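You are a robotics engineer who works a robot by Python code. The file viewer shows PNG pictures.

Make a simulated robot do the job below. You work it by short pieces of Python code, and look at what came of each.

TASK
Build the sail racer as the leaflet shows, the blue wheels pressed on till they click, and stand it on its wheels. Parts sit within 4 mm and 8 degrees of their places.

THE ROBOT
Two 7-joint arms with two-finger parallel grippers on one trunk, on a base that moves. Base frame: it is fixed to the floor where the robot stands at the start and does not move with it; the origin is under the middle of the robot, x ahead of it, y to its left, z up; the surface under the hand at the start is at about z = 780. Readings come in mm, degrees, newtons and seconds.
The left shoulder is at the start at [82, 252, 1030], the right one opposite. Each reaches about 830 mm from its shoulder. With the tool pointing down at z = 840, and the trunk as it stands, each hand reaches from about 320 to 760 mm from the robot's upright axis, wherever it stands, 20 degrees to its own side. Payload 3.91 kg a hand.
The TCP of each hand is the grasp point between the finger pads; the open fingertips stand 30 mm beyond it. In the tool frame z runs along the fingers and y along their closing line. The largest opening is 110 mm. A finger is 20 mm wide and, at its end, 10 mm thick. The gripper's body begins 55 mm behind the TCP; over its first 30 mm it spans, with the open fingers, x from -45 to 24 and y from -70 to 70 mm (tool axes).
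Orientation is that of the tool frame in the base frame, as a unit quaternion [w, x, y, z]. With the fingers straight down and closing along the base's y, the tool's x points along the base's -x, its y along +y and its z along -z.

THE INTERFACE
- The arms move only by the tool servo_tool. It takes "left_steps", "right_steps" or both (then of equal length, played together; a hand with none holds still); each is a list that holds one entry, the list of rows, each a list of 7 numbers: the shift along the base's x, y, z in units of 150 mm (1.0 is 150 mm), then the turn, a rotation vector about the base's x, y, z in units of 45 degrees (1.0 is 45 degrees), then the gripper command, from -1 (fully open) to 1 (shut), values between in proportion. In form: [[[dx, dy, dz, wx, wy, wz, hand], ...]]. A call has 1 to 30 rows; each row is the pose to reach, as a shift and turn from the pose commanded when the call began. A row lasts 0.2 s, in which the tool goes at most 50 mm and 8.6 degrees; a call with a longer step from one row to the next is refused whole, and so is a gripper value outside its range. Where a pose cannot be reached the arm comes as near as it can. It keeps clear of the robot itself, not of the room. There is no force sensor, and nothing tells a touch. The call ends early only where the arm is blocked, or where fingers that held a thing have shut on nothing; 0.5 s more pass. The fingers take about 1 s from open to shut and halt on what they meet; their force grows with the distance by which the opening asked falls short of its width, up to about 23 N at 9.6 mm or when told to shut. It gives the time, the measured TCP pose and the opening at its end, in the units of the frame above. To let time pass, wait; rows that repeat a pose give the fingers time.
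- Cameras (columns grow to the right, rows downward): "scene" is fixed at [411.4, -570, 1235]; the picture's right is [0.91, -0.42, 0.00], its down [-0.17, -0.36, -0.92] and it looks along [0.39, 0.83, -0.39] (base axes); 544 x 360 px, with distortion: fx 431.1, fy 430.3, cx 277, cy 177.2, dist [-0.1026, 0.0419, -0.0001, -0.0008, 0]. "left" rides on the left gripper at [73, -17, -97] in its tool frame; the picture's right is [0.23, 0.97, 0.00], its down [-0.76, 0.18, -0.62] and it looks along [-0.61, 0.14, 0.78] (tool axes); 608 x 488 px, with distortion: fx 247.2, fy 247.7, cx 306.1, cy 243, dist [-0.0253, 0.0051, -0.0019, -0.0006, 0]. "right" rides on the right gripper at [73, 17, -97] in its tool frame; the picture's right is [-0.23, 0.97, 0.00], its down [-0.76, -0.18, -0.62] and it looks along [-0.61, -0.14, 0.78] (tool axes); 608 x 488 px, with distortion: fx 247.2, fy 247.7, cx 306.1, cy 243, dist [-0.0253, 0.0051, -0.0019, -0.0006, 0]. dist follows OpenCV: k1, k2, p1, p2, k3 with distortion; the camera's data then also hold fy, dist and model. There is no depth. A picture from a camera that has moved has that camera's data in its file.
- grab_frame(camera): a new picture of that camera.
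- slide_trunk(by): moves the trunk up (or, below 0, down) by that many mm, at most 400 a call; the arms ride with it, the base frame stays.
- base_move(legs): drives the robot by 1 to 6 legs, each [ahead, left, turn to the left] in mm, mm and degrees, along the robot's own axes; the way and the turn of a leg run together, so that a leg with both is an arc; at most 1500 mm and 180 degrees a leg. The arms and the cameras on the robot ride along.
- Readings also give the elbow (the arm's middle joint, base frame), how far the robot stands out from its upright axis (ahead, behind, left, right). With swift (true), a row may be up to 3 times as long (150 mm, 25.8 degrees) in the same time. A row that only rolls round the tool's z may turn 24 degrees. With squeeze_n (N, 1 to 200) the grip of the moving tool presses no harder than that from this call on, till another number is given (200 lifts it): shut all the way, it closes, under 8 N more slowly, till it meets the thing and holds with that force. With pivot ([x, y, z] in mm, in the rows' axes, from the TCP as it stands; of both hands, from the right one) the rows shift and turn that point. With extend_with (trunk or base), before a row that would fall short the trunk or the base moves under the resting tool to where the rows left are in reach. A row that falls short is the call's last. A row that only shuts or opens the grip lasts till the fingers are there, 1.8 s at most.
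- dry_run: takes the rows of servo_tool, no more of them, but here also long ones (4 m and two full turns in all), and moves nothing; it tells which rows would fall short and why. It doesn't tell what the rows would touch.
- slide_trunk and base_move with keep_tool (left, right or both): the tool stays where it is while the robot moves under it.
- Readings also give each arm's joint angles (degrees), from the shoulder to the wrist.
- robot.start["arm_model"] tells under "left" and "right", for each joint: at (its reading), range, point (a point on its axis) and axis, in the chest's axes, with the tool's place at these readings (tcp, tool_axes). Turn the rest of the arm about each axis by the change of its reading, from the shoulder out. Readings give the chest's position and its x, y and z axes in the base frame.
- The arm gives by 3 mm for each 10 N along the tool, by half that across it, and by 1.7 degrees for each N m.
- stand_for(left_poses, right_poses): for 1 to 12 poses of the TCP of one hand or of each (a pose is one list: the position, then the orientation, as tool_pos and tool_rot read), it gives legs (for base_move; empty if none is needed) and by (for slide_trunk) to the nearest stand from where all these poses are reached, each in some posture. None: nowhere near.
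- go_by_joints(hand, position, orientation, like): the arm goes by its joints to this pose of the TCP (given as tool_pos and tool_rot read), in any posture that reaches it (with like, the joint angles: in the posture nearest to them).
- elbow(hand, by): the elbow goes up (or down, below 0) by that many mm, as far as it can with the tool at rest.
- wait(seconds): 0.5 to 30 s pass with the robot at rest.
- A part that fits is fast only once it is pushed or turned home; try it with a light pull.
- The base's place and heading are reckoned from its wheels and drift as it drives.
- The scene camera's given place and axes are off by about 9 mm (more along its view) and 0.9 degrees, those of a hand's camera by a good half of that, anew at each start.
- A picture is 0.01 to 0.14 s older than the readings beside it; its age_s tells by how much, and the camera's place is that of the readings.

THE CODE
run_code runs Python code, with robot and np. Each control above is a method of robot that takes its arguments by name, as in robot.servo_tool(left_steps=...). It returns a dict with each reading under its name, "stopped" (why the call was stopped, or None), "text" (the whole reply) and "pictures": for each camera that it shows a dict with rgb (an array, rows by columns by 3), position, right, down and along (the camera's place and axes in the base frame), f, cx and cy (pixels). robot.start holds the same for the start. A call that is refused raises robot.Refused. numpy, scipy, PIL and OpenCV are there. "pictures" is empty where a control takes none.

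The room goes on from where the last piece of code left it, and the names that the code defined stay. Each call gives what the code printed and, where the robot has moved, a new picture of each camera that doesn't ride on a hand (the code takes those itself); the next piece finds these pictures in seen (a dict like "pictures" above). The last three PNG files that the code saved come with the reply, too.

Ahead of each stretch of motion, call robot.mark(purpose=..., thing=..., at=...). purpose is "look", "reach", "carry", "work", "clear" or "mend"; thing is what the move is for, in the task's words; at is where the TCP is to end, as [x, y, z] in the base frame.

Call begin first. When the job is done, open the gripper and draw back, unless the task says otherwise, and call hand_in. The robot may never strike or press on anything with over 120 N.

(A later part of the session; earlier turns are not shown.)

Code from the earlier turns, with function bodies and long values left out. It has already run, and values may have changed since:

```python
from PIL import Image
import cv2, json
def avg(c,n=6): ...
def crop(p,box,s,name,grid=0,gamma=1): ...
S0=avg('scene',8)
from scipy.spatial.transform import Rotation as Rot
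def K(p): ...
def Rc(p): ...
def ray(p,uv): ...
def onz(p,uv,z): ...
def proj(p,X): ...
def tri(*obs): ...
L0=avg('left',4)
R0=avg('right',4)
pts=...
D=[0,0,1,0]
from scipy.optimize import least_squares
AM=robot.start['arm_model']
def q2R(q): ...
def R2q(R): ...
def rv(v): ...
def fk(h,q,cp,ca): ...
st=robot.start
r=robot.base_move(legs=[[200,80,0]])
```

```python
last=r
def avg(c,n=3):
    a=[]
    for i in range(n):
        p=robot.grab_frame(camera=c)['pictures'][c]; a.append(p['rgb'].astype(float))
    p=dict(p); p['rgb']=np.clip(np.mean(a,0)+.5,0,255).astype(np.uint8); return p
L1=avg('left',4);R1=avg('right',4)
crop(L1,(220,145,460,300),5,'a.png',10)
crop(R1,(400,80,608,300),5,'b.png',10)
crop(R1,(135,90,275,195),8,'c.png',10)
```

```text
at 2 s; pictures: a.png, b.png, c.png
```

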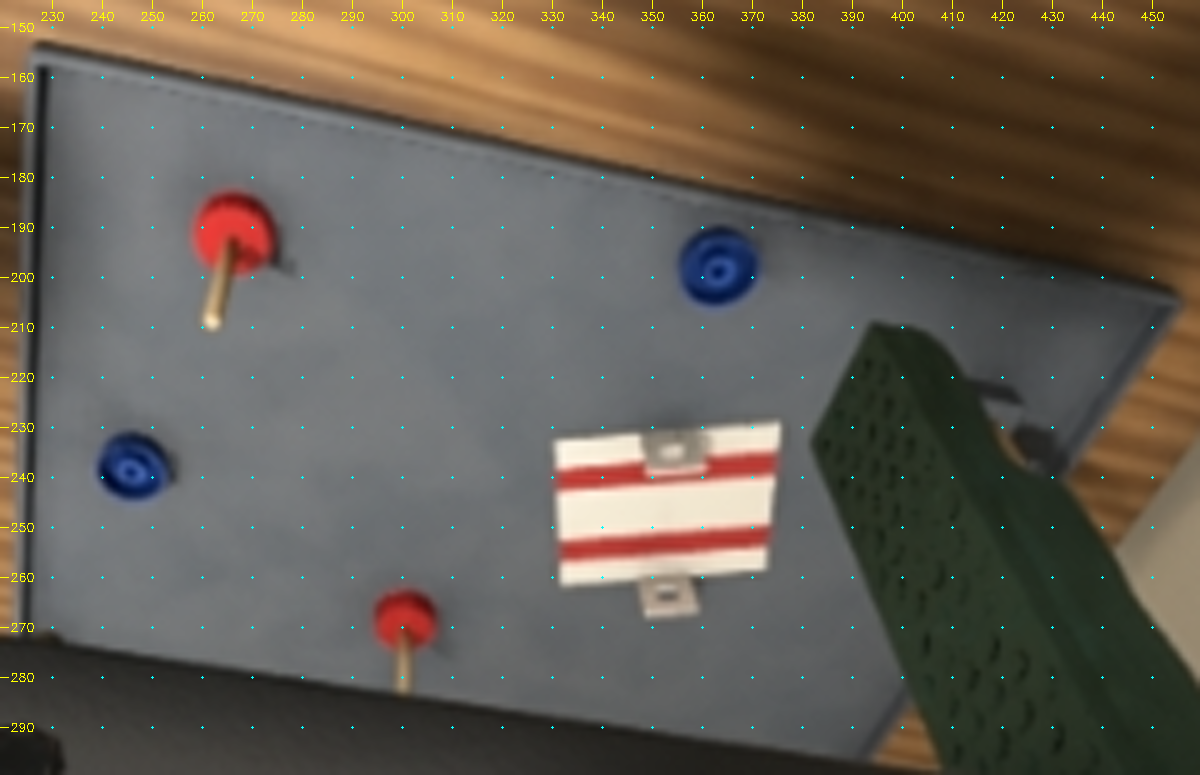

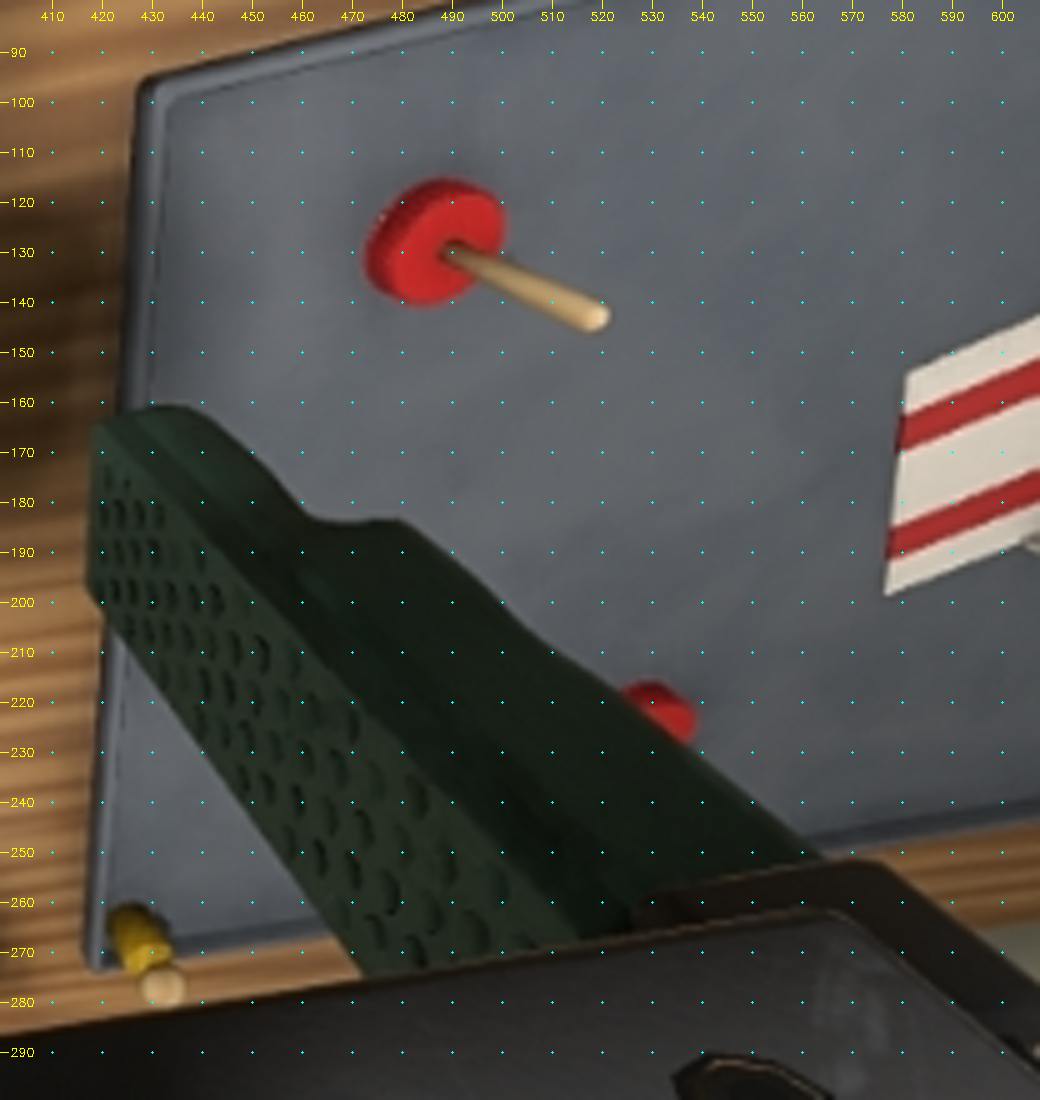

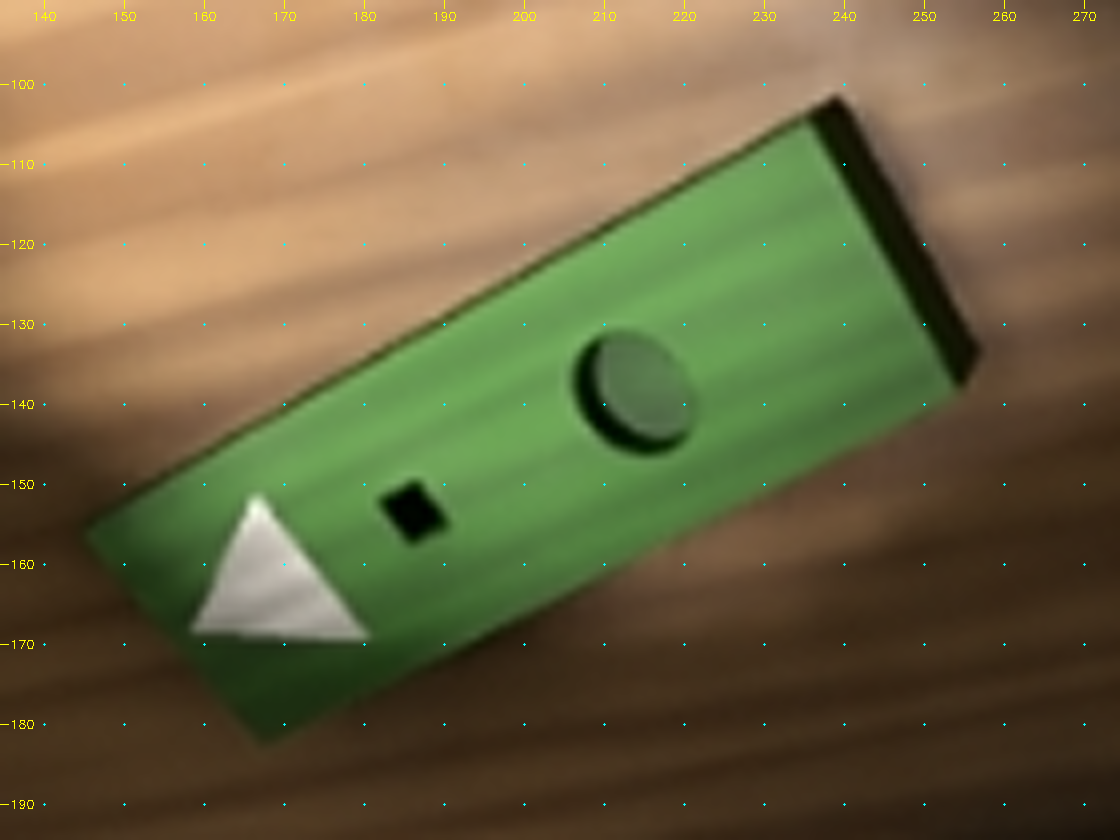

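```python
print('red1 base',tri((L1,(266,192.3)),(R1,(488,129.3))),tri((L1,(266,192.3)),(L0,(289.6,272.5))))
print('red1 tip',tri((L1,(261.9,209)),(R1,(519.5,143.3))))
print('sail c1',tri((L1,(330.3,232.6)),(R1,(581,154.3))))
print('sail c2',tri((L1,(331.6,261.9)),(R1,(576.3,199))))
print('mat',tri((L1,(226,154)),(R1,(429,96))))
for n,uv,z in [('b1',(363,198.7),795),('b2',(245.5,238.7),795),('r2',(300.6,269.5),795),('s1',(330.3,232.6),785),('s2',(331.6,261.9),785),('s3',(373,258.3),785),('s4',(375.7,228.8),785)]:
    print(n,onz(L1,uv,z))
print('driver',onz(R1,(425.5,264),783))
for k,uv in dict(rearR=(235.3,104.5),rearL=(254.3,138.4),frontR=(144.8,156.5),frontL=(167.3,182.7),sq=(186.1,153.5),round=(213.9,138.4),tip=(158,168.5),tR=(166.4,151),tL=(181,169.7)).items():
    print(k,tri((R1,uv),pts[k][1]))
crop(L1,(100,150,260,290),7,'a.png',10,.55)
crop(L1,(360,190,520,330),7,'b.png',10,.55)
```

```text
red1 base (array([693.54, 342.23, 812.6 ]), [0.3, 0.3]) (array([708.87, 341.7 , 783.38]), [1.2, 1.2])
red1 tip (array([693.21, 343.03, 870.77]), [0.1, 0.1])
sail c1 (array([757.96, 480.02, 807.39]), [1.3, 1.3])
sail c2 (array([836.34, 506.44, 805.5 ]), [1.4, 1.4])
mat (array([641.66, 269.  , 805.54]), [2.1, 2.1])
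b1 [675.32 520.85 795.  ]
b2 [820.62 312.54 795.  ]
r2 [883.35 445.67 795.  ]
s1 [771.7  486.01 785.  ]
s2 [852.47 513.17 785.  ]
s3 [820.16 603.71 785.  ]
s4 [740.69 576.63 785.  ]
driver [951.32 291.15 783.  ]
rearR (array([595.23,  37.2 , 801.99]), [0.6, 0.6])
rearL (array([639.07,  45.14, 800.76]), [0.2, 0.2])
frontR (array([ 625.33, -112.2 ,  801.81]), [0.8, 0.8])
frontL (array([ 667.95, -103.78,  801.78]), [0.6, 0.6])
sq (array([635.28, -53.21, 802.77]), [0.4, 0.4])
round (array([626.14,  -7.03, 802.39]), [0.1, 0.1])
tip (array([ 644.96, -103.74,  803.91]), [0.1, 0.1])
tR (array([625.85, -78.31, 802.33]), [0.3, 0.3])
tL (array([654.48, -72.46, 803.  ]), [0.3, 0.3])
at 2 s; pictures: a.png, b.png
```

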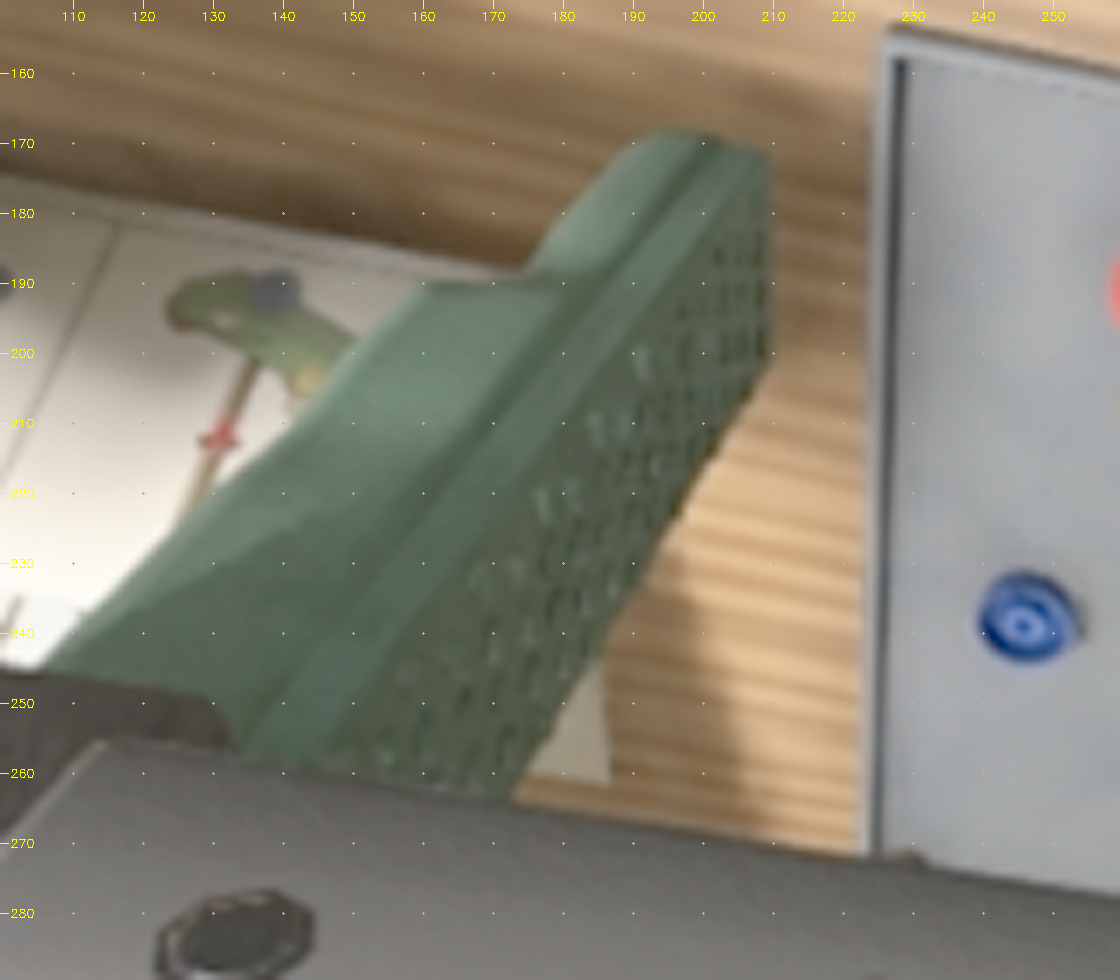

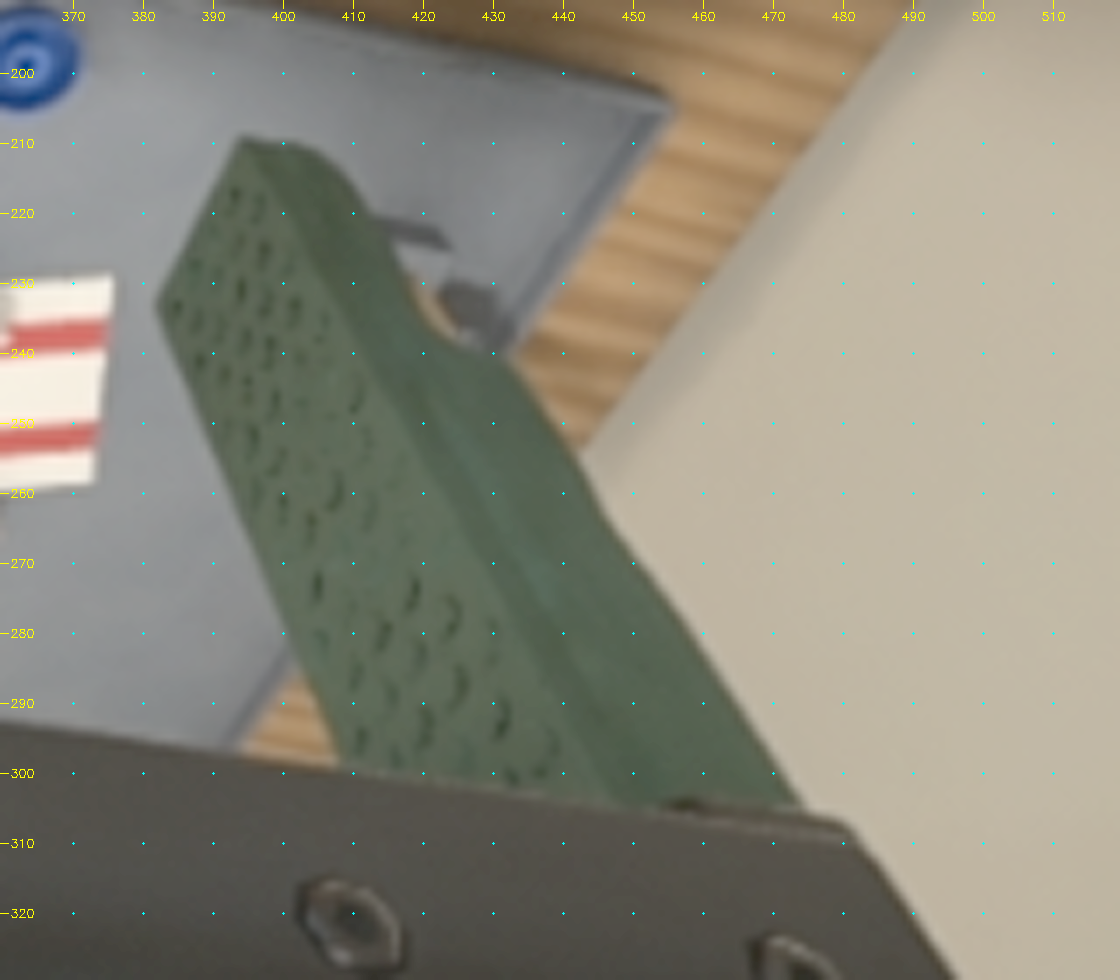

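```python
def toolcam(p,rd,h):
    R=q2R(rd[h+'_tool_rot']);t=np.array(rd[h+'_tool_pos'])
    return R.T@(p['position']-t),R.T@Rc(p)
CAM0={}
for h,ps in (('left',[(L0,st),(L1,last)]),('right',[(R0,st),(R1,last)])):
    tr=[toolcam(p,rd,h) for p,rd in ps]
    print([t for t,_ in tr]); print([np.round(R_,4).tolist() for _,R_ in tr])
    CAM0[h]=(np.array([73,-17 if h=='left' else 17,-97.]),Rot.from_matrix([R_ for _,R_ in tr]).mean().as_matrix())
def mkcam(p,t,R):
    p=dict(p);p['position']=np.array(t,float);p['right'],p['down'],p['along']=R.T;return p
pl=mkcam(L1,*CAM0['left']);pr=mkcam(R1,*CAM0['right'])
F=[[10,-55,30],[-10,-55,30],[10,55,30],[-10,55,30]]
print(proj(pl,F));print(proj(pr,F))
for uv in [(209.8,171.8),(209.8,201.5),(394,209),(381.7,233)]: print(onz(pl,uv,30))
crop(R1,(110,190,260,330),7,'a.png',10,.55)
crop(R1,(400,145,560,290),7,'b.png',10,.55)
```

```text
[array([ 71.4 , -19.5 , -98.16]), array([ 71.06, -17.85, -96.54])]
[[[0.2308, -0.7593, -0.6084], [0.973, 0.1801, 0.1443], [0.0, -0.6253, 0.7804]], [[0.2273, -0.7618, -0.6066], [0.9738, 0.1784, 0.1408], [0.001, -0.6227, 0.7824]]]
[array([ 74.2,  17.9, -96.9]), array([ 72.67,  17.51, -98.  ])]
[[[-0.228, -0.761, -0.6073], [0.9737, -0.1779, -0.1427], [0.0006, -0.6239, 0.7815]], [[-0.2259, -0.7617, -0.6072], [0.9742, -0.1767, -0.1408], [-0.0, -0.6233, 0.782]]]
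[[210.35 171.65]
 [210.52 203.66]
 [398.92 212.16]
 [384.9  237.99]]
[[213.01 212.06]
 [227.02 237.94]
 [401.62 172.09]
 [401.41 204.05]]
[  9.85 -55.29  30.  ]
[ -8.63 -55.4   30.  ]
[11.33 51.13 30.  ]
[-6.76 51.3  30.  ]
at 2 s; pictures: a.png, b.png
```

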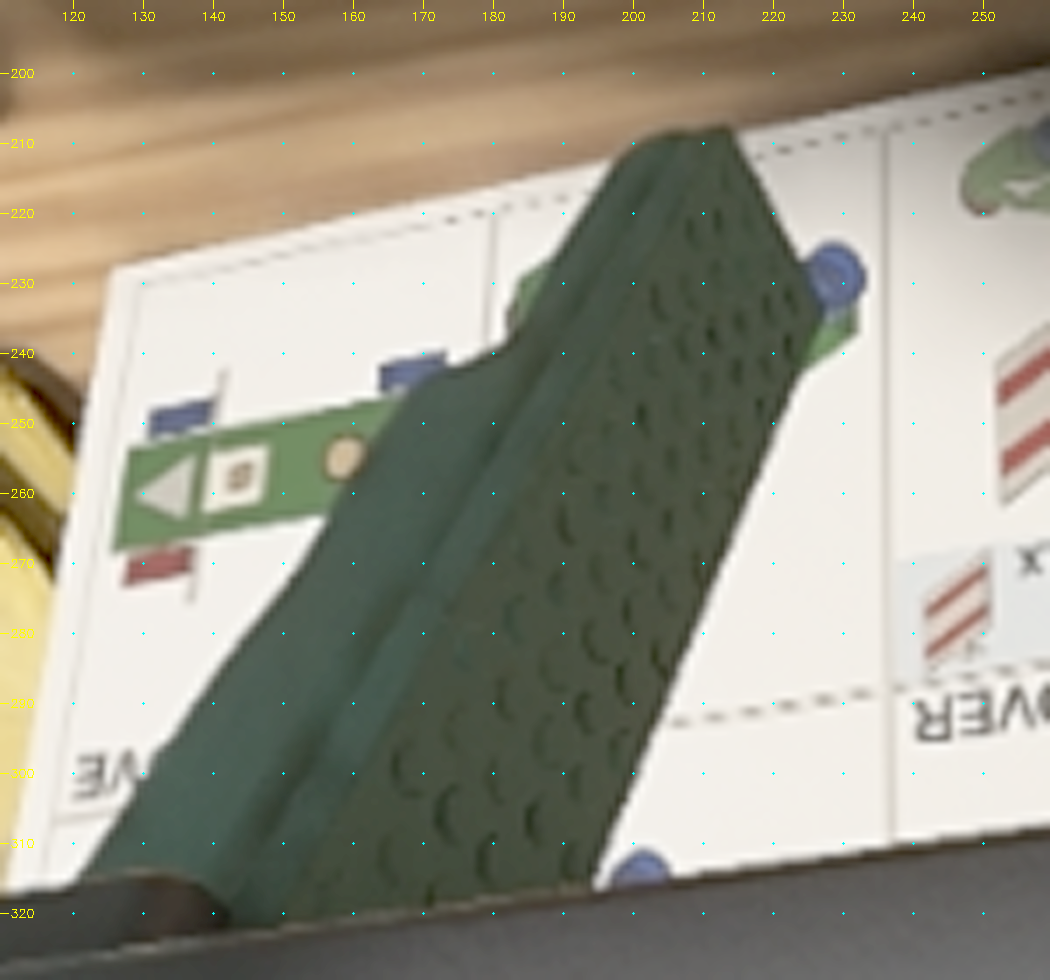

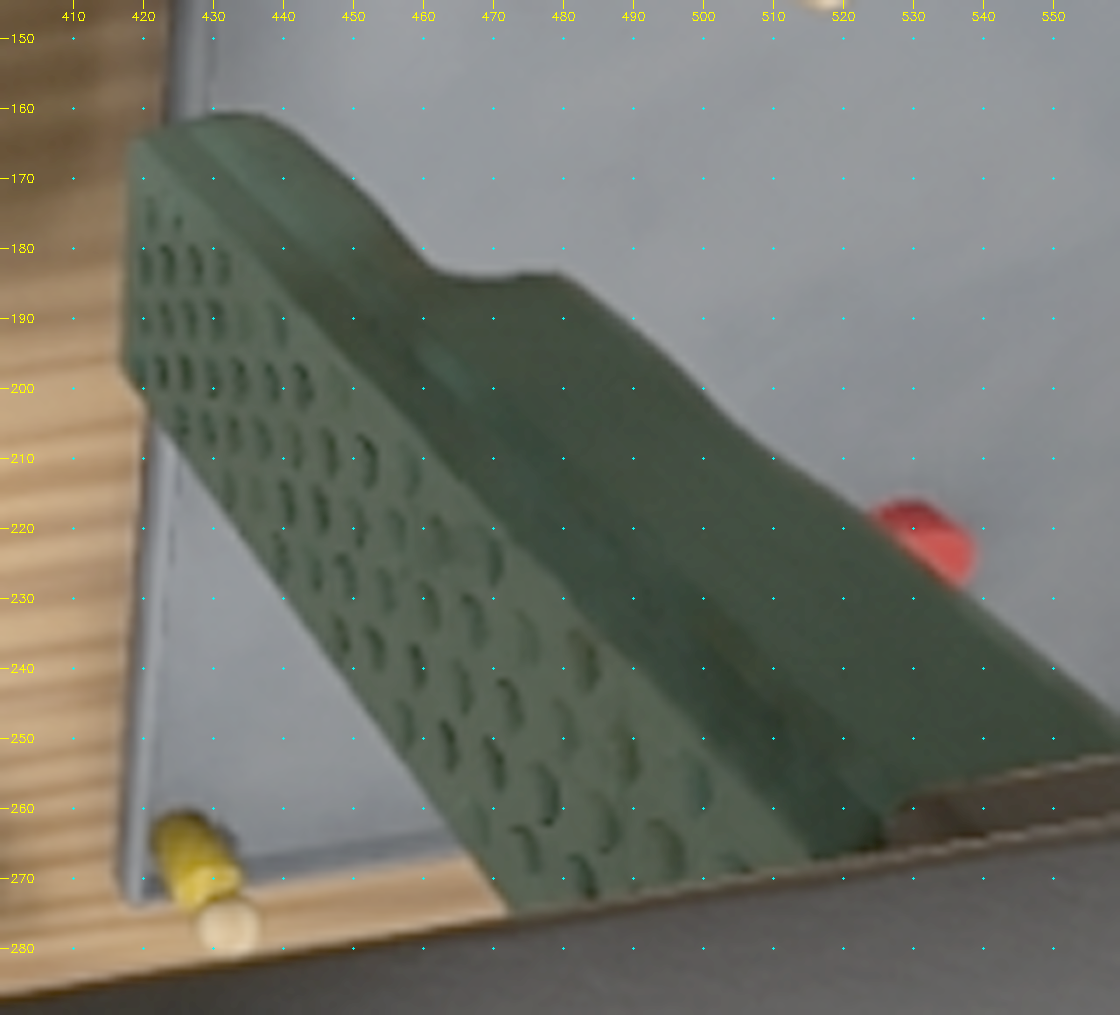

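```python
FUV={'left':np.array([(209.8,171.8),(209.8,201.5),(394,209),(381.7,233)]),'right':np.array([(213.8,207.5),(227.4,234.2),(418,164.3),(416.8,196.8)])}
CAM={}
for h in FUV:
    def res(x):
        p=mkcam(L1,CAM0[h][0]+x[:3],rv(x[3:6])@CAM0[h][1]);w=x[6]
        return np.r_[((proj(p,[[w,-55,30],[-w,-55,30],[w,55,30],[-w,55,30]])-FUV[h])/.4).ravel(),x[:3]/6,x[3:6]/.4]
    s=least_squares(res,[0,0,0,0,0,0,10.]);print(h,s.x,s.fun)
    CAM[h]=(CAM0[h][0]+s.x[:3],rv(s.x[3:6])@CAM0[h][1])
RD=np.diag([-1.,1,-1])
def ori(yaw=0,tilt=0,roll=0):
    # yaw about z; tilt>0: fingers point forward (away from the camera side); roll about the forward axis
    return rv([0,0,yaw])@rv([roll,0,0])@rv([0,-tilt,0])@RD
def pose_from(p,rd,h):
    R1_=q2R(rd[h+'_tool_rot']);R2_=Rc(p)@CAM0[h][1].T
    R=Rot.from_matrix([R1_,R2_]).mean().as_matrix()
    t1=np.array(rd[h+'_tool_pos']);t2=p['position']-R@CAM0[h][0]
    return t1,t2,R
V={}
def addview(name,h,p,rd,cmd=None):
    t1,t2,R=pose_from(p,rd,h)
    V[name]=dict(h=h,raw=p,rd={k:v for k,v in rd.items() if k!='pictures'},t1=t1,t2=t2,t=(t1+t2)/2,R=R,tm=(t1+t2)/2,Rm=R,cmd=cmd)
def C(name):
    v=V[name];t,R=CAM[v['h']];return mkcam(v['raw'],v['t']+v['R']@t,v['R']@R)
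addview('L0','left',L0,st);addview('R0','right',R0,st);addview('L1','left',L1,last);addview('R1','right',R1,last)
CMD={'left':[V['L1']['t'].copy(),ori(-.2),-1.],'right':[V['R1']['t'].copy(),ori(-.2),-1.]}
for n,h in(('L1','left'),('R1','right')): V[n]['cmd']=(CMD[h][0].copy(),CMD[h][1].copy())
print('red1 base',tri((C('L1'),(266,192.3)),(C('R1'),(488,129.3)),(C('L0'),(289.6,272.5))))
print('red1 tip',tri((C('L1'),(261.9,209)),(C('R1'),(519.5,143.3))))
print('sail c1',tri((C('L1'),(330.3,232.6)),(C('R1'),(581,154.3))))
CH={}
for k,uv in dict(rearR=(235.3,104.5),rearL=(254.3,138.4),frontR=(144.8,156.5),frontL=(167.3,182.7),sq=(186.1,153.5),round=(213.9,138.4)).items():
    CH[k],e=tri((C('R1'),uv),(C('R0'),pts[k][1][1]));print(k,CH[k],e)
def g2c(gap): return float(np.clip(1-2*gap/110.,-1,1))
from scipy.spatial.transform import Slerp
from scipy.ndimage import gaussian_filter1d
def dense(h,wps,v,w,rnd):
    # wps: list of (pos,R,gap or None); returns dense path on a time axis in rows
    P=[CMD[h][0]];Rs=[CMD[h][1]];G=[CMD[h][2]];T=[0]
    for wp in wps:
        p=P[-1] if wp[0] is None else np.array(wp[0],float);R=Rs[-1] if wp[1] is None else wp[1]
        g=G[-1] if len(wp)<3 or wp[2] is None else g2c(wp[2])
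        vv=wp[3] if len(wp)>3 else v
        a=np.degrees(Rot.from_matrix(R@Rs[-1].T).magnitude())
        T.append(T[-1]+max(np.linalg.norm(p-P[-1])/vv,a/w,.05));P.append(p);Rs.append(R);G.append(g)
    return np.array(T),np.array(P),Slerp(T,Rot.from_matrix(Rs)),np.array(G)
def mkrows(left=None,right=None,v=36,w=6.5,n=None,rnd=.7):
    D={h:dense(h,wp,v,w,rnd) for h,wp in(('left',left),('right',right)) if wp}
    Tm=max(d[0][-1] for d in D.values())
    ease=min(2.,Tm)
    N=n or int(np.ceil(Tm+ease-1e-6))
    out={};end={}
    for h,(T,P,S,G) in D.items():
        rows=[];L=N-ease
        for i in range(1,N+1):
            ts=np.clip((i-np.linspace(0,ease,21))/max(L,1e-6),0,1)*T[-1]
            if i==N: ts[:]=T[-1]
            p=np.array([np.interp(ts,T,P[:,k]).mean() for k in range(3)]);R=S(ts).mean().as_matrix();g=np.interp(ts,T,G).mean()
            rows.append([*((p-CMD[h][0])/150),*(np.degrees(Rot.from_matrix(R@CMD[h][1].T).as_rotvec())/45),float(np.clip(g,-1,1))])
        out[h+'_steps']=[[[float(x) for x in r_] for r_ in rows]];end[h]=[P[-1].copy(),S(T[-1]).as_matrix(),float(G[-1])]
    return out,end
LOG=[]
def report(r):
    for h in('left','right'):
        dR=np.degrees(Rot.from_matrix(q2R(r[h+'_tool_rot'])@CMD[h][1].T).as_rotvec())
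        print(h,'cmd',CMD[h][0].round(1),'d',(np.array(r[h+'_tool_pos'])-CMD[h][0]).round(1),'dR',dR.round(1),'gap',r[h+'_finger_gap'],'q',r[h+'_joint angles'],'elb',r[h+'_elbow'])
    print('chest',r['chest position'],'stopped',r['stopped'])
def go(left=None,right=None,dry=False,sq=None,**k):
    global last
    a,end=mkrows(left,right,**k)
    if dry:
        print(len(list(a.values())[0][0]),'rows',robot.dry_run(**a)['text']);return
    if sq: a['squeeze_n']=sq
    r=robot.servo_tool(**a);last=r
    CMD.update(end)
    LOG.append(({k_:v_ for k_,v_ in r.items() if k_!='pictures'},{h:(CMD[h][0].copy(),CMD[h][1].copy()) for h in CMD}))
    report(r)
    if r['stopped'] or not r['text'].startswith('time_s'): print(r['text'])
    return r
def snap(name,h=None):
    h=h or ('left' if name[0]=='L' else 'right')
    addview(name,h,avg(h,3),last,(CMD[h][0].copy(),CMD[h][1].copy()))
    return C(name)
cc=np.mean([CH[k] for k in('rearR','rearL','frontR','frontL')],0);f=CH['frontR']+CH['frontL']-CH['rearR']-CH['rearL'];f[2]=0;f/=np.linalg.norm(f)
yawR=np.degrees(np.arctan2(-f[1],-f[0]));print(cc,f,yawR)
gp=cc-22*f
go(right=[([gp[0],gp[1]+20,940],ori(yawR-20),110),([gp[0],gp[1],815],ori(yawR),70)],left=[([660,350,960],ori(0),110),([700,340,860],ori(0),40)],dry=True)
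```

```text
left [ 0.86  1.1  -3.87 -0.44  0.03  0.55  9.41] [-0.58 -0.13  0.72 -0.48  0.02  0.18 -0.11  0.51  0.14  0.18 -0.65 -1.1   0.08  1.38]
right [-6.98 -5.8   7.33  0.03  0.08 -0.04  9.28] [-0.3   0.65  0.41 -0.66  0.42 -0.35 -0.56  0.35 -1.16 -0.97  1.22  0.07  0.2  -0.1 ]
red1 base (array([705.25, 343.94, 789.58]), [1.0, 1.0, 1.5])
red1 tip (array([704.46, 344.1 , 853.16]), [0.2, 0.2])
sail c1 (array([774.82, 490.11, 784.15]), [0.3, 0.3])
rearR [601.47  31.24 795.51] [0.6, 0.6]
rearL [645.12  39.18 794.27] [0.2, 0.2]
frontR [ 631.46 -117.49  795.57] [0.7, 0.7]
frontL [ 673.88 -109.05  795.5 ] [0.6, 0.6]
sq [641.36 -58.76 796.42] [0.4, 0.4]
round [632.26 -12.79 795.97] [0.1, 0.1]
[637.98 -39.03 795.22] [ 0.19 -0.98  0.  ] 101.19018377465466
19 rows every row is in reach
at 2 s; pictures: scene
```

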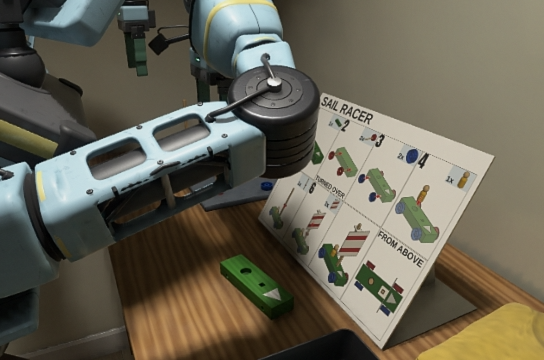

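```python
robot.mark(purpose='reach',thing='green chassis',at=[634,-17,812])
go(right=[([634,20,965],ori(60),110)],left=[([620,365,1030],ori(-10),110)])
crop(snap('L2'),(0,0,608,340),2,'left.png',50);crop(snap('R2'),(0,0,608,340),2,'right.png',50)
for n in('L2','R2'): print(V[n]['t1']-V[n]['cmd'][0],V[n]['t2']-V[n]['cmd'][0])
```

```text
left cmd [ 620.  365. 1030.] d [-0.9  0.1  0.1] dR [0.  0.1 0.2] gap 110.3 q [12.0, 130.3, 41.4, 117.3, 128.5, -83.7, 37.6] elb [394.9, 575.1, 1235.0]
right cmd [634.  20. 965.] d [ 0.3 -0.7 -0.1] dR [ 0.  -0.3  0.2] gap 110.0 q [133.6, 24.1, -78.3, 110.1, 103.5, -101.3, 27.9] elb [596.8, -277.6, 1086.7]
chest [268.9, 84.4, 1041.0] stopped None
[-0.9  0.1  0.1] [ 0.71 -0.95 -0.57]
[ 0.3 -0.7 -0.1] [0.7  0.44 2.02]
at 5 s; pictures: scene, left.png, right.png
```

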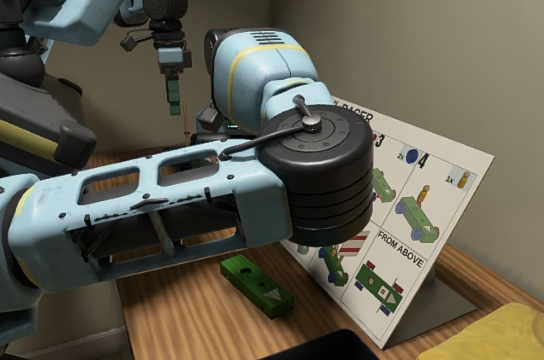

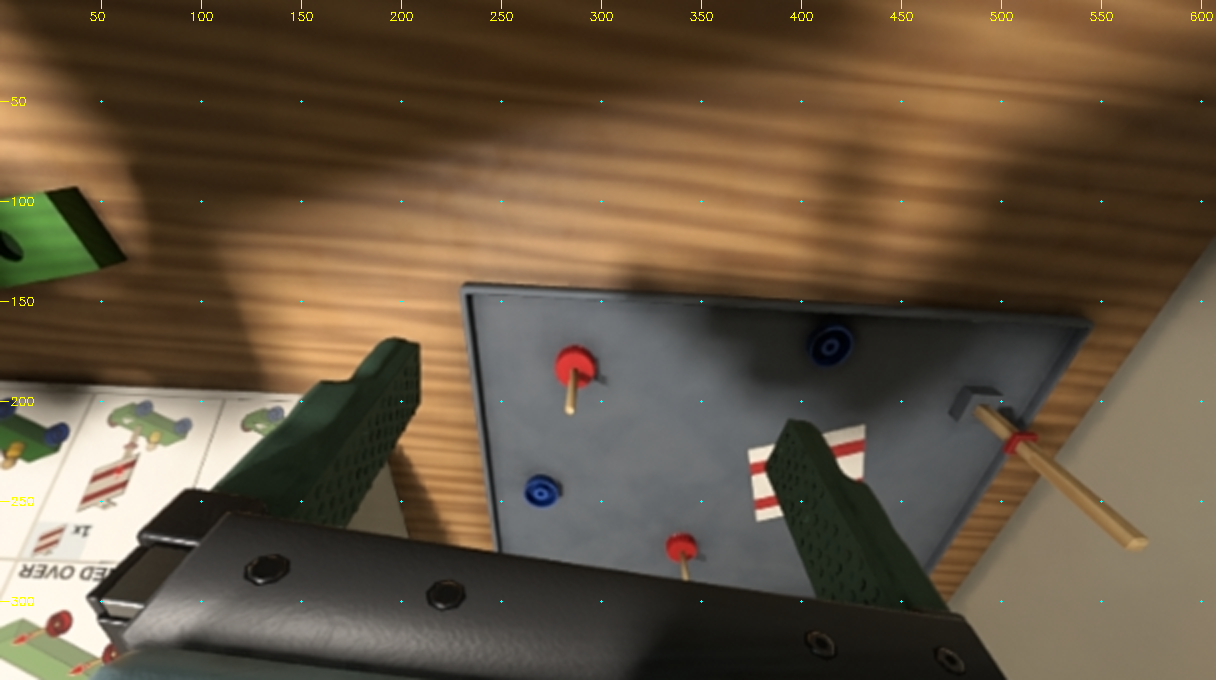

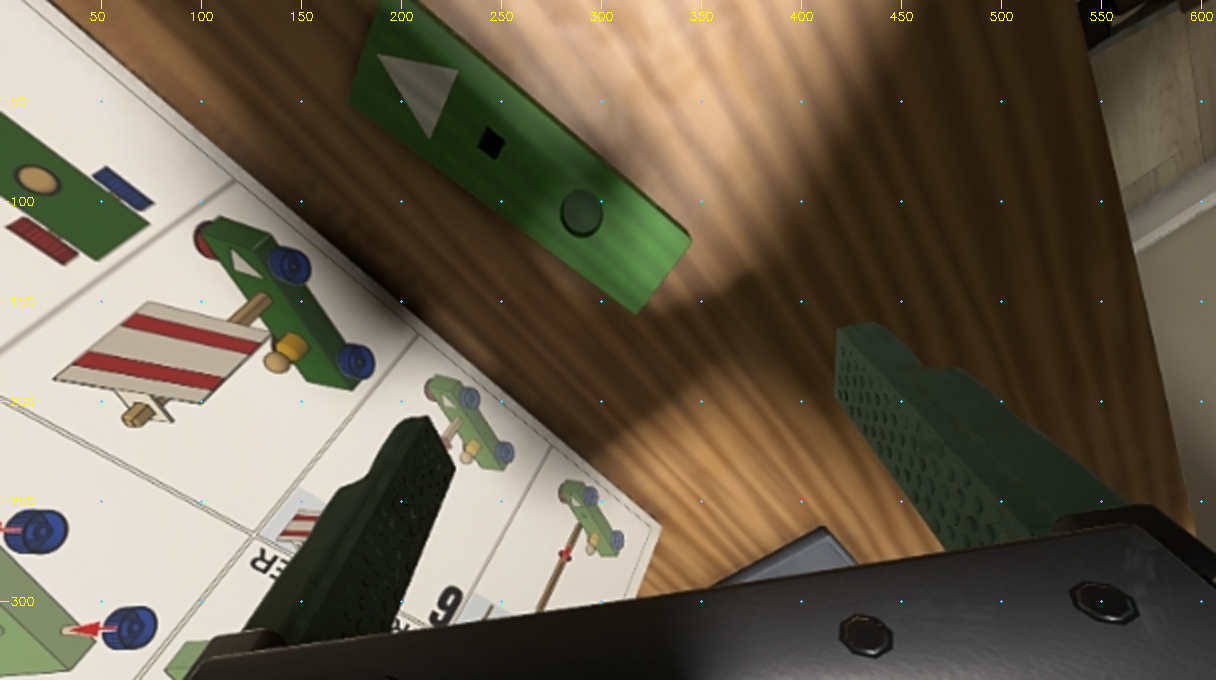

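```python
def rect(p,o,ex,ey,W,H,s,name=None,gamma=1,grid=0):
    # ortho view of plane: origin o (top-left), unit axes ex, ey, size in mm, s px/mm
    u,v_=np.meshgrid((np.arange(int(W*s))+.5)/s,(np.arange(int(H*s))+.5)/s)
    X=np.array(o,float)+u[...,None]*np.array(ex,float)+v_[...,None]*np.array(ey,float)
    uv=fproj(p,X.reshape(-1,3)).reshape(*u.shape,2).astype(np.float32)
    im=cv2.remap(p['rgb'],uv[...,0],uv[...,1],cv2.INTER_CUBIC)
    if gamma!=1: im=(255*(im/255.)**gamma).astype(np.uint8)
    if name: Image.fromarray(im).save(name)
    return im
def fproj(p,X):
    Xc=(np.atleast_2d(X)-p['position'])@np.array([p['right'],p['down'],p['along']]).T
    z=np.maximum(Xc[:,2],1e-3);x=Xc[:,0]/z;y=Xc[:,1]/z;k1,k2,p1,p2,_=p['dist'];r2=x*x+y*y;c=1+k1*r2+k2*r2*r2
    return np.c_[p['f']*(x*c+2*p1*x*y+p2*(r2+2*x*x))+p['cx'],p['fy']*(y*c+p1*(r2+2*y*y)+2*p2*x*y)+p['cy']]
up=np.array([135,0,270.]);up/=np.linalg.norm(up)
rect(C('R2'),np.array([748,190,778])+up*300,[0,-1,0],-up,440,310,3,'a.png')
crop(C('R2'),(160,0,360,170),6,'b.png',10,.7)
crop(C('L2'),(220,130,440,300),5,'c.png',10,.7)
```

```text
at 5 s; pictures: a.png, b.png, c.png
```

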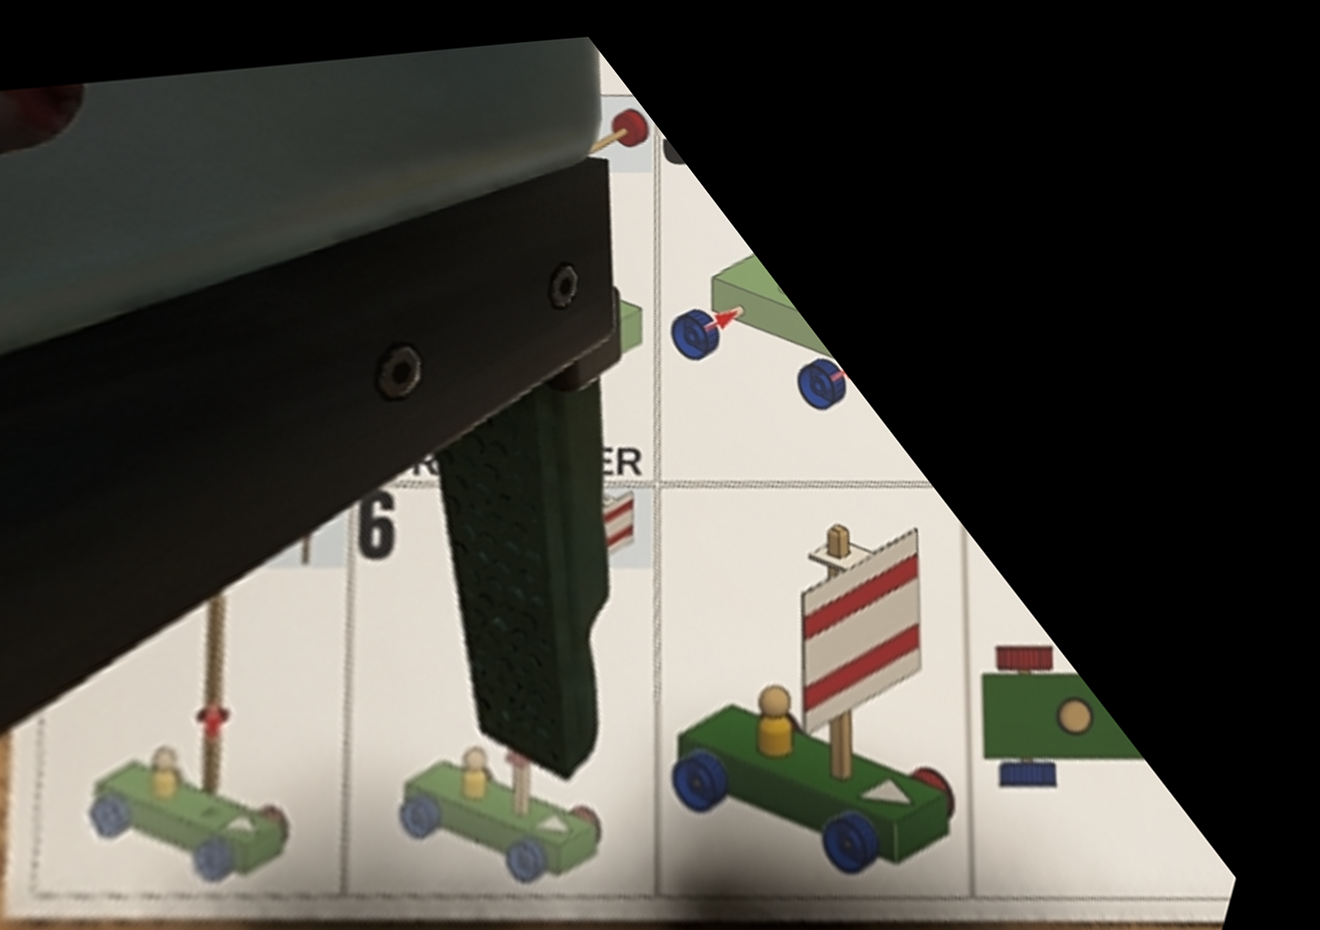

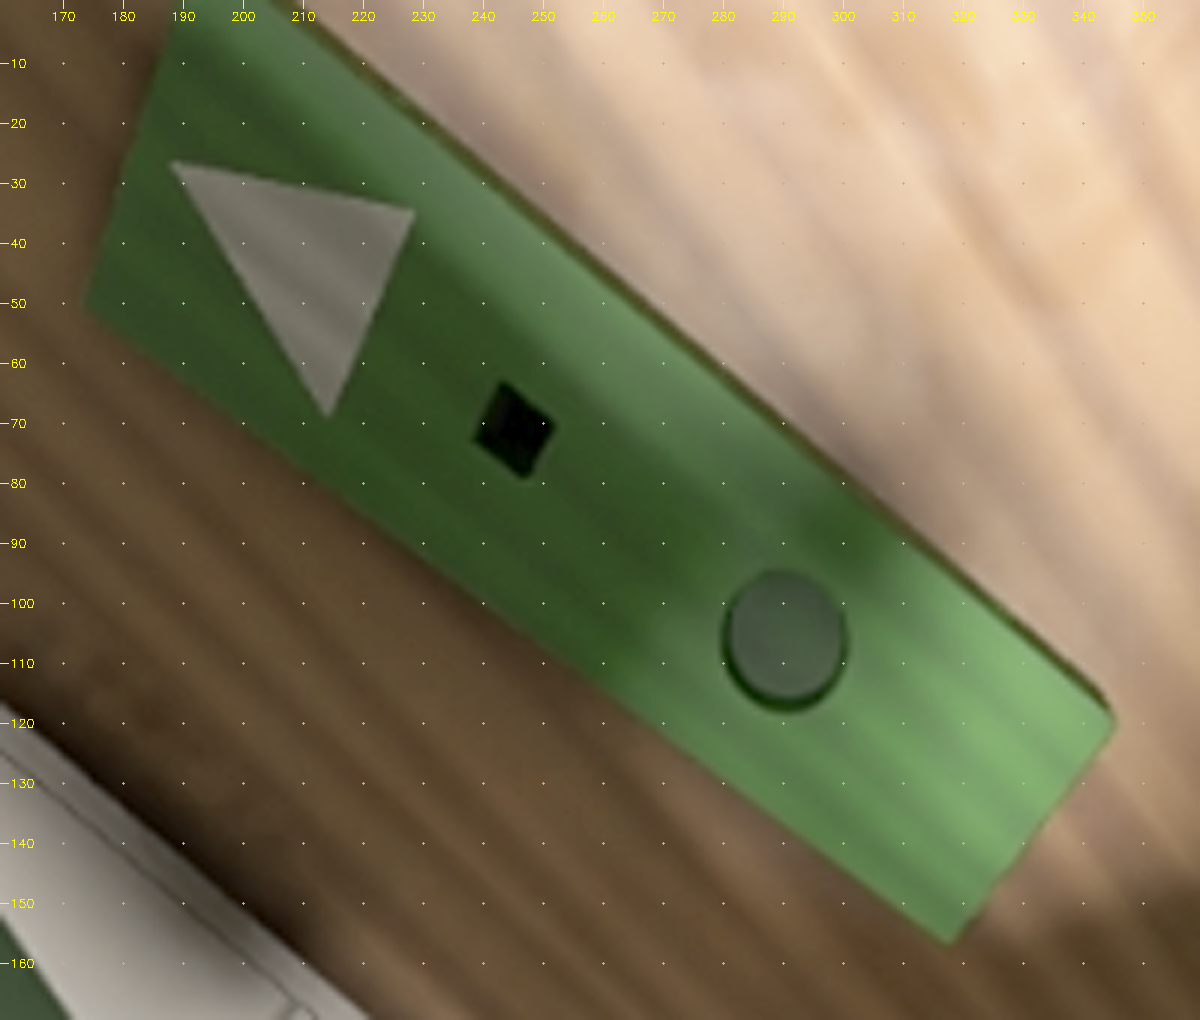

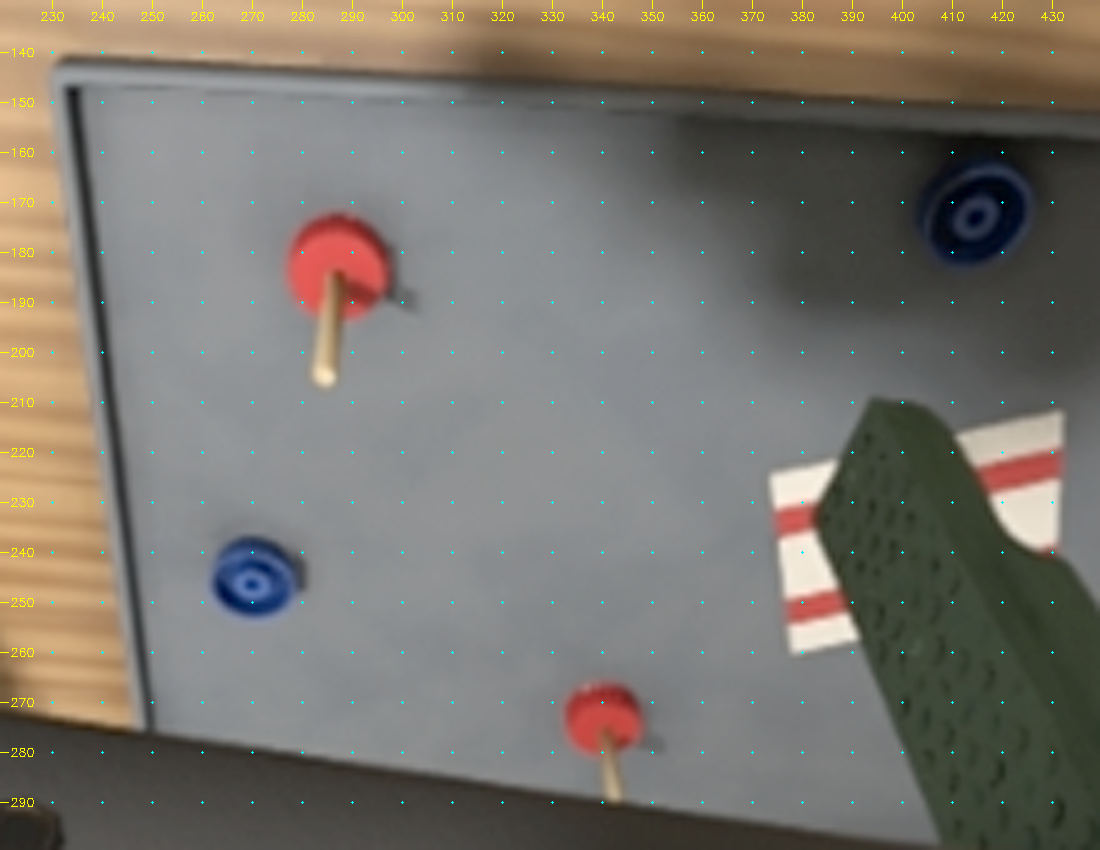

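```python
OBS={}
def ob(view,**k):
    for n,uv in k.items(): OBS.setdefault(n,{})[view]=np.array(uv,float)
ob('R0',**{k:pts[k][1][1] for k in('rearR','rearL','frontR','frontL','sq','round','tip','tR','tL')})
ob('L0',frontL=(80,232),sq=(101,224),tip=(76.3,223.5),tR=(87,218),tL=(94.2,229.7),r1=(289.6,272.5),b1=(364.7,276))
ob('R1',rearR=(235.3,104.5),rearL=(254.3,138.4),frontR=(144.8,156.5),frontL=(167.3,182.7),sq=(186.1,153.5),round=(213.9,138.4),tip=(158,168.5),tR=(166.4,151),tL=(181,169.7),r1=(488,129.3),r1t=(519.5,143.3),s1=(581,154.3),s2=(576.3,199))
ob('L1',r1=(266,192.3),r1t=(261.9,209),s1=(330.3,232.6),s2=(331.6,261.9),s4=(375.7,228.8),b1=(363,198.7),b2=(245.5,238.7),r2=(300.6,269.5))
ob('L2',r1=(287,184.5),r1t=(284.4,205),s1=(373.2,224.2),s2=(377.6,260.5),s4=(432.3,211.7),b1=(414.4,173),b2=(269.9,246.3),r2=(340.6,274.7))
ob('R2',rearR=(345.8,120),rearL=(317.8,157.2),frontL=(173,50.5),sq=(245.1,71.1),round=(290.4,106.4),tip=(187.3,26),tR=(229,34.7),tL=(214.2,69.4))
def BA(verbose=True,sp=.4,sr=.08):
    names=[n for n in OBS if len(OBS[n])>1];vs=sorted({v for n in names for v in OBS[n]});H=['left','right']
    X0=np.array([tri(*[(C(v),uv) for v,uv in OBS[n].items()])[0] for n in names])
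    byv={v:[(i,OBS[n][v]) for i,n in enumerate(names) if v in OBS[n]] for v in vs}
    def unpack(x):
        cam={h:(CAM0[h][0]+x[6*i:6*i+3],rv(x[6*i+3:6*i+6])@CAM0[h][1]) for i,h in enumerate(H)}
        off={h:x[12+6*i:18+6*i] for i,h in enumerate(H)};pv=x[25:25+6*len(vs)].reshape(-1,6);po={}
        for j,v in enumerate(vs):
            w=V[v]
            if w['cmd'] is None: po[v]=(w['tm']+pv[j,:3],rv(pv[j,3:])@w['Rm'])
            else: po[v]=(w['cmd'][0]+off[w['h']][:3]+pv[j,:3],rv(pv[j,3:]+off[w['h']][3:])@w['cmd'][1])
        return cam,off,pv,po,X0+x[25+6*len(vs):].reshape(-1,3)
    def res(x,show=False):
        cam,off,pv,po,Xs=unpack(x);r=[]
        for i,h in enumerate(H):
            w=x[24];g=55.
            r+=[((fproj(mkcam(L1,*cam[h]),np.array([[w,-g,30],[-w,-g,30],[w,g,30],[-w,g,30]]))-FUV[h])/.5).ravel(),x[6*i:6*i+3]/6,x[6*i+3:6*i+6]/.5]
            if show: print(h,'fing',r[-3].round(1))
        for j,v in enumerate(vs):
            w=V[v];t,R=po[v];ct,cR=cam[w['h']];p=mkcam(w['raw'],t+R@ct,R@cR)
            e=fproj(p,Xs[[i for i,_ in byv[v]]])-np.array([u for _,u in byv[v]]);r.append(e.ravel()/.3)
            if show: print(v,'rms',np.sqrt((e**2).mean()).round(2),'pv',pv[j].round(2),[(names[i],e[k].round(1)) for k,(i,_) in enumerate(byv[v]) if np.abs(e[k]).max()>.8])
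            if w['cmd'] is None: r+=[pv[j,:3]/2.5,pv[j,3:]/[.12,.12,.3]]
            else: r+=[pv[j,:3]/sp,pv[j,3:]/sr,(t-w['tm'])/.7,np.degrees(Rot.from_matrix(R@w['Rm'].T).as_rotvec())/.12]
        return np.concatenate(r)
    s=least_squares(res,np.r_[np.zeros(24),9.4,np.zeros(6*len(vs)+3*len(names))],loss='soft_l1',f_scale=2)
    cam,off,pv,po,Xs=unpack(s.x);CAM.update(cam);OFF.update(off)
    for v in V:
        if v in po: V[v]['t'],V[v]['R']=po[v]
        elif V[v]['cmd'] is not None: V[v]['t'],V[v]['R']=V[v]['cmd'][0]+off[V[v]['h']][:3],rv(off[V[v]['h']][3:])@V[v]['cmd'][1]
    PT.update(dict(zip(names,Xs)))
    sd=np.sqrt(np.diag(np.linalg.inv(s.jac.T@s.jac)))
    if verbose:
        res(s.x,True);print('cam',s.x[:12],'\nsd ',sd[:12],'\noff',s.x[12:25])
        for n in names:
            if not n.startswith('_'): print(n,PT[n])
OFF={};PT={}
BA()
def snap(name,h=None):
    h=h or ('left' if name[0]=='L' else 'right')
    addview(name,h,avg(h,3),last,(CMD[h][0].copy(),CMD[h][1].copy()))
    V[name]['t']=CMD[h][0]+OFF[h][:3];V[name]['R']=rv(OFF[h][3:])@CMD[h][1]
    return C(name)
```

```text
left fing [-0.4 -0.   0.5 -0.7 -0.   0.5 -0.   0.3]
right fing [-0.2  0.6  0.6 -0.2  0.2 -0.6 -0.5  0.4]
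L0 rms 0.13 pv [ 1.79  0.26  1.42  0.02 -0.04 -0.03] []
L1 rms 0.1 pv [ 0.11  0.04  0.1   0.02 -0.04 -0.03] []
L2 rms 0.1 pv [-0.11 -0.04 -0.1  -0.02  0.04  0.03] []
R0 rms 0.19 pv [ 3.49  0.97  1.11  0.03 -0.03  0.03] []
R1 rms 0.12 pv [-0.14  0.06 -0.14  0.01  0.04 -0.06] []
R2 rms 0.12 pv [ 0.14 -0.06  0.14 -0.01 -0.04  0.06] []
cam [ 0.93  0.86 -3.75 -0.5  -0.02  0.48 -6.89 -5.91  7.29 -0.03  0.06 -0.01] 
sd  [0.53 0.65 0.47 0.19 0.21 0.16 0.46 0.58 0.38 0.18 0.19 0.15] 
off [-0.12 -0.15 -0.16  0.03  0.11  0.11  0.14 -0.17  0.42  0.01 -0.11  0.08  9.34]
rearR [601.44  32.89 802.05]
rearL [643.92  41.17 802.1 ]
frontR [ 630.77 -113.35  801.99]
frontL [ 672.46 -105.1   802.3 ]
sq [640.52 -55.72 802.84]
round [631.65 -10.57 801.98]
tip [ 650.02 -104.76  803.74]
tR [630.97 -79.55 803.  ]
tL [658.89 -74.36 802.94]
r1 [705.35 344.2  791.96]
b1 [679.16 528.11 791.  ]
r1t [704.66 344.27 853.55]
s1 [774.88 490.29 784.7 ]
s2 [857.12 517.42 783.87]
s4 [748.08 585.6  779.71]
b2 [831.78 313.09 783.07]
r2 [884.79 448.13 797.52]
at 5 s; pictures: none, as the robot has not moved
```

```python
def chassis():
    cc=np.mean([PT[k] for k in('rearR','rearL','frontR','frontL')],0);f=PT['frontR']+PT['frontL']-PT['rearR']-PT['rearL'];f[2]=0;f/=np.linalg.norm(f)
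    return cc,f,np.degrees(np.arctan2(-f[1],-f[0]))
cc,f,yawR=chassis();gp=cc-22*f;print(cc,gp,yawR)
robot.mark(purpose='reach',thing='green chassis',at=[gp[0],gp[1],815])
go(right=[([gp[0],gp[1],872],ori(yawR),72)],left=[([690,347,945],ori(0),60)])
crop(snap('L3'),(0,0,608,340),2,'left.png',50,.7);crop(snap('R3'),(0,0,608,340),2,'right.png',50,.7)
```

```text
[637.15 -36.1  802.11] [632.88 -14.52 802.11] 101.1900386990302
left cmd [690. 347. 945.] d [-1.3 -0.3  0.9] dR [-0.1  0.1  0.1] gap 61.4 q [-5.4, 137.1, 42.2, 109.9, 121.2, -72.2, 47.0] elb [468.3, 543.7, 1215.3]
right cmd [632.9 -14.5 872. ] d [-0.3  0.4  0.6] dR [ 0.1 -0.1  0.1] gap 74.0 q [122.9, 31.3, -82.9, 118.0, 92.1, -96.1, -14.6] elb [582.7, -317.0, 1028.8]
chest [268.8, 84.4, 1041.3] stopped None
at 7 s; pictures: scene, left.png, right.png
```

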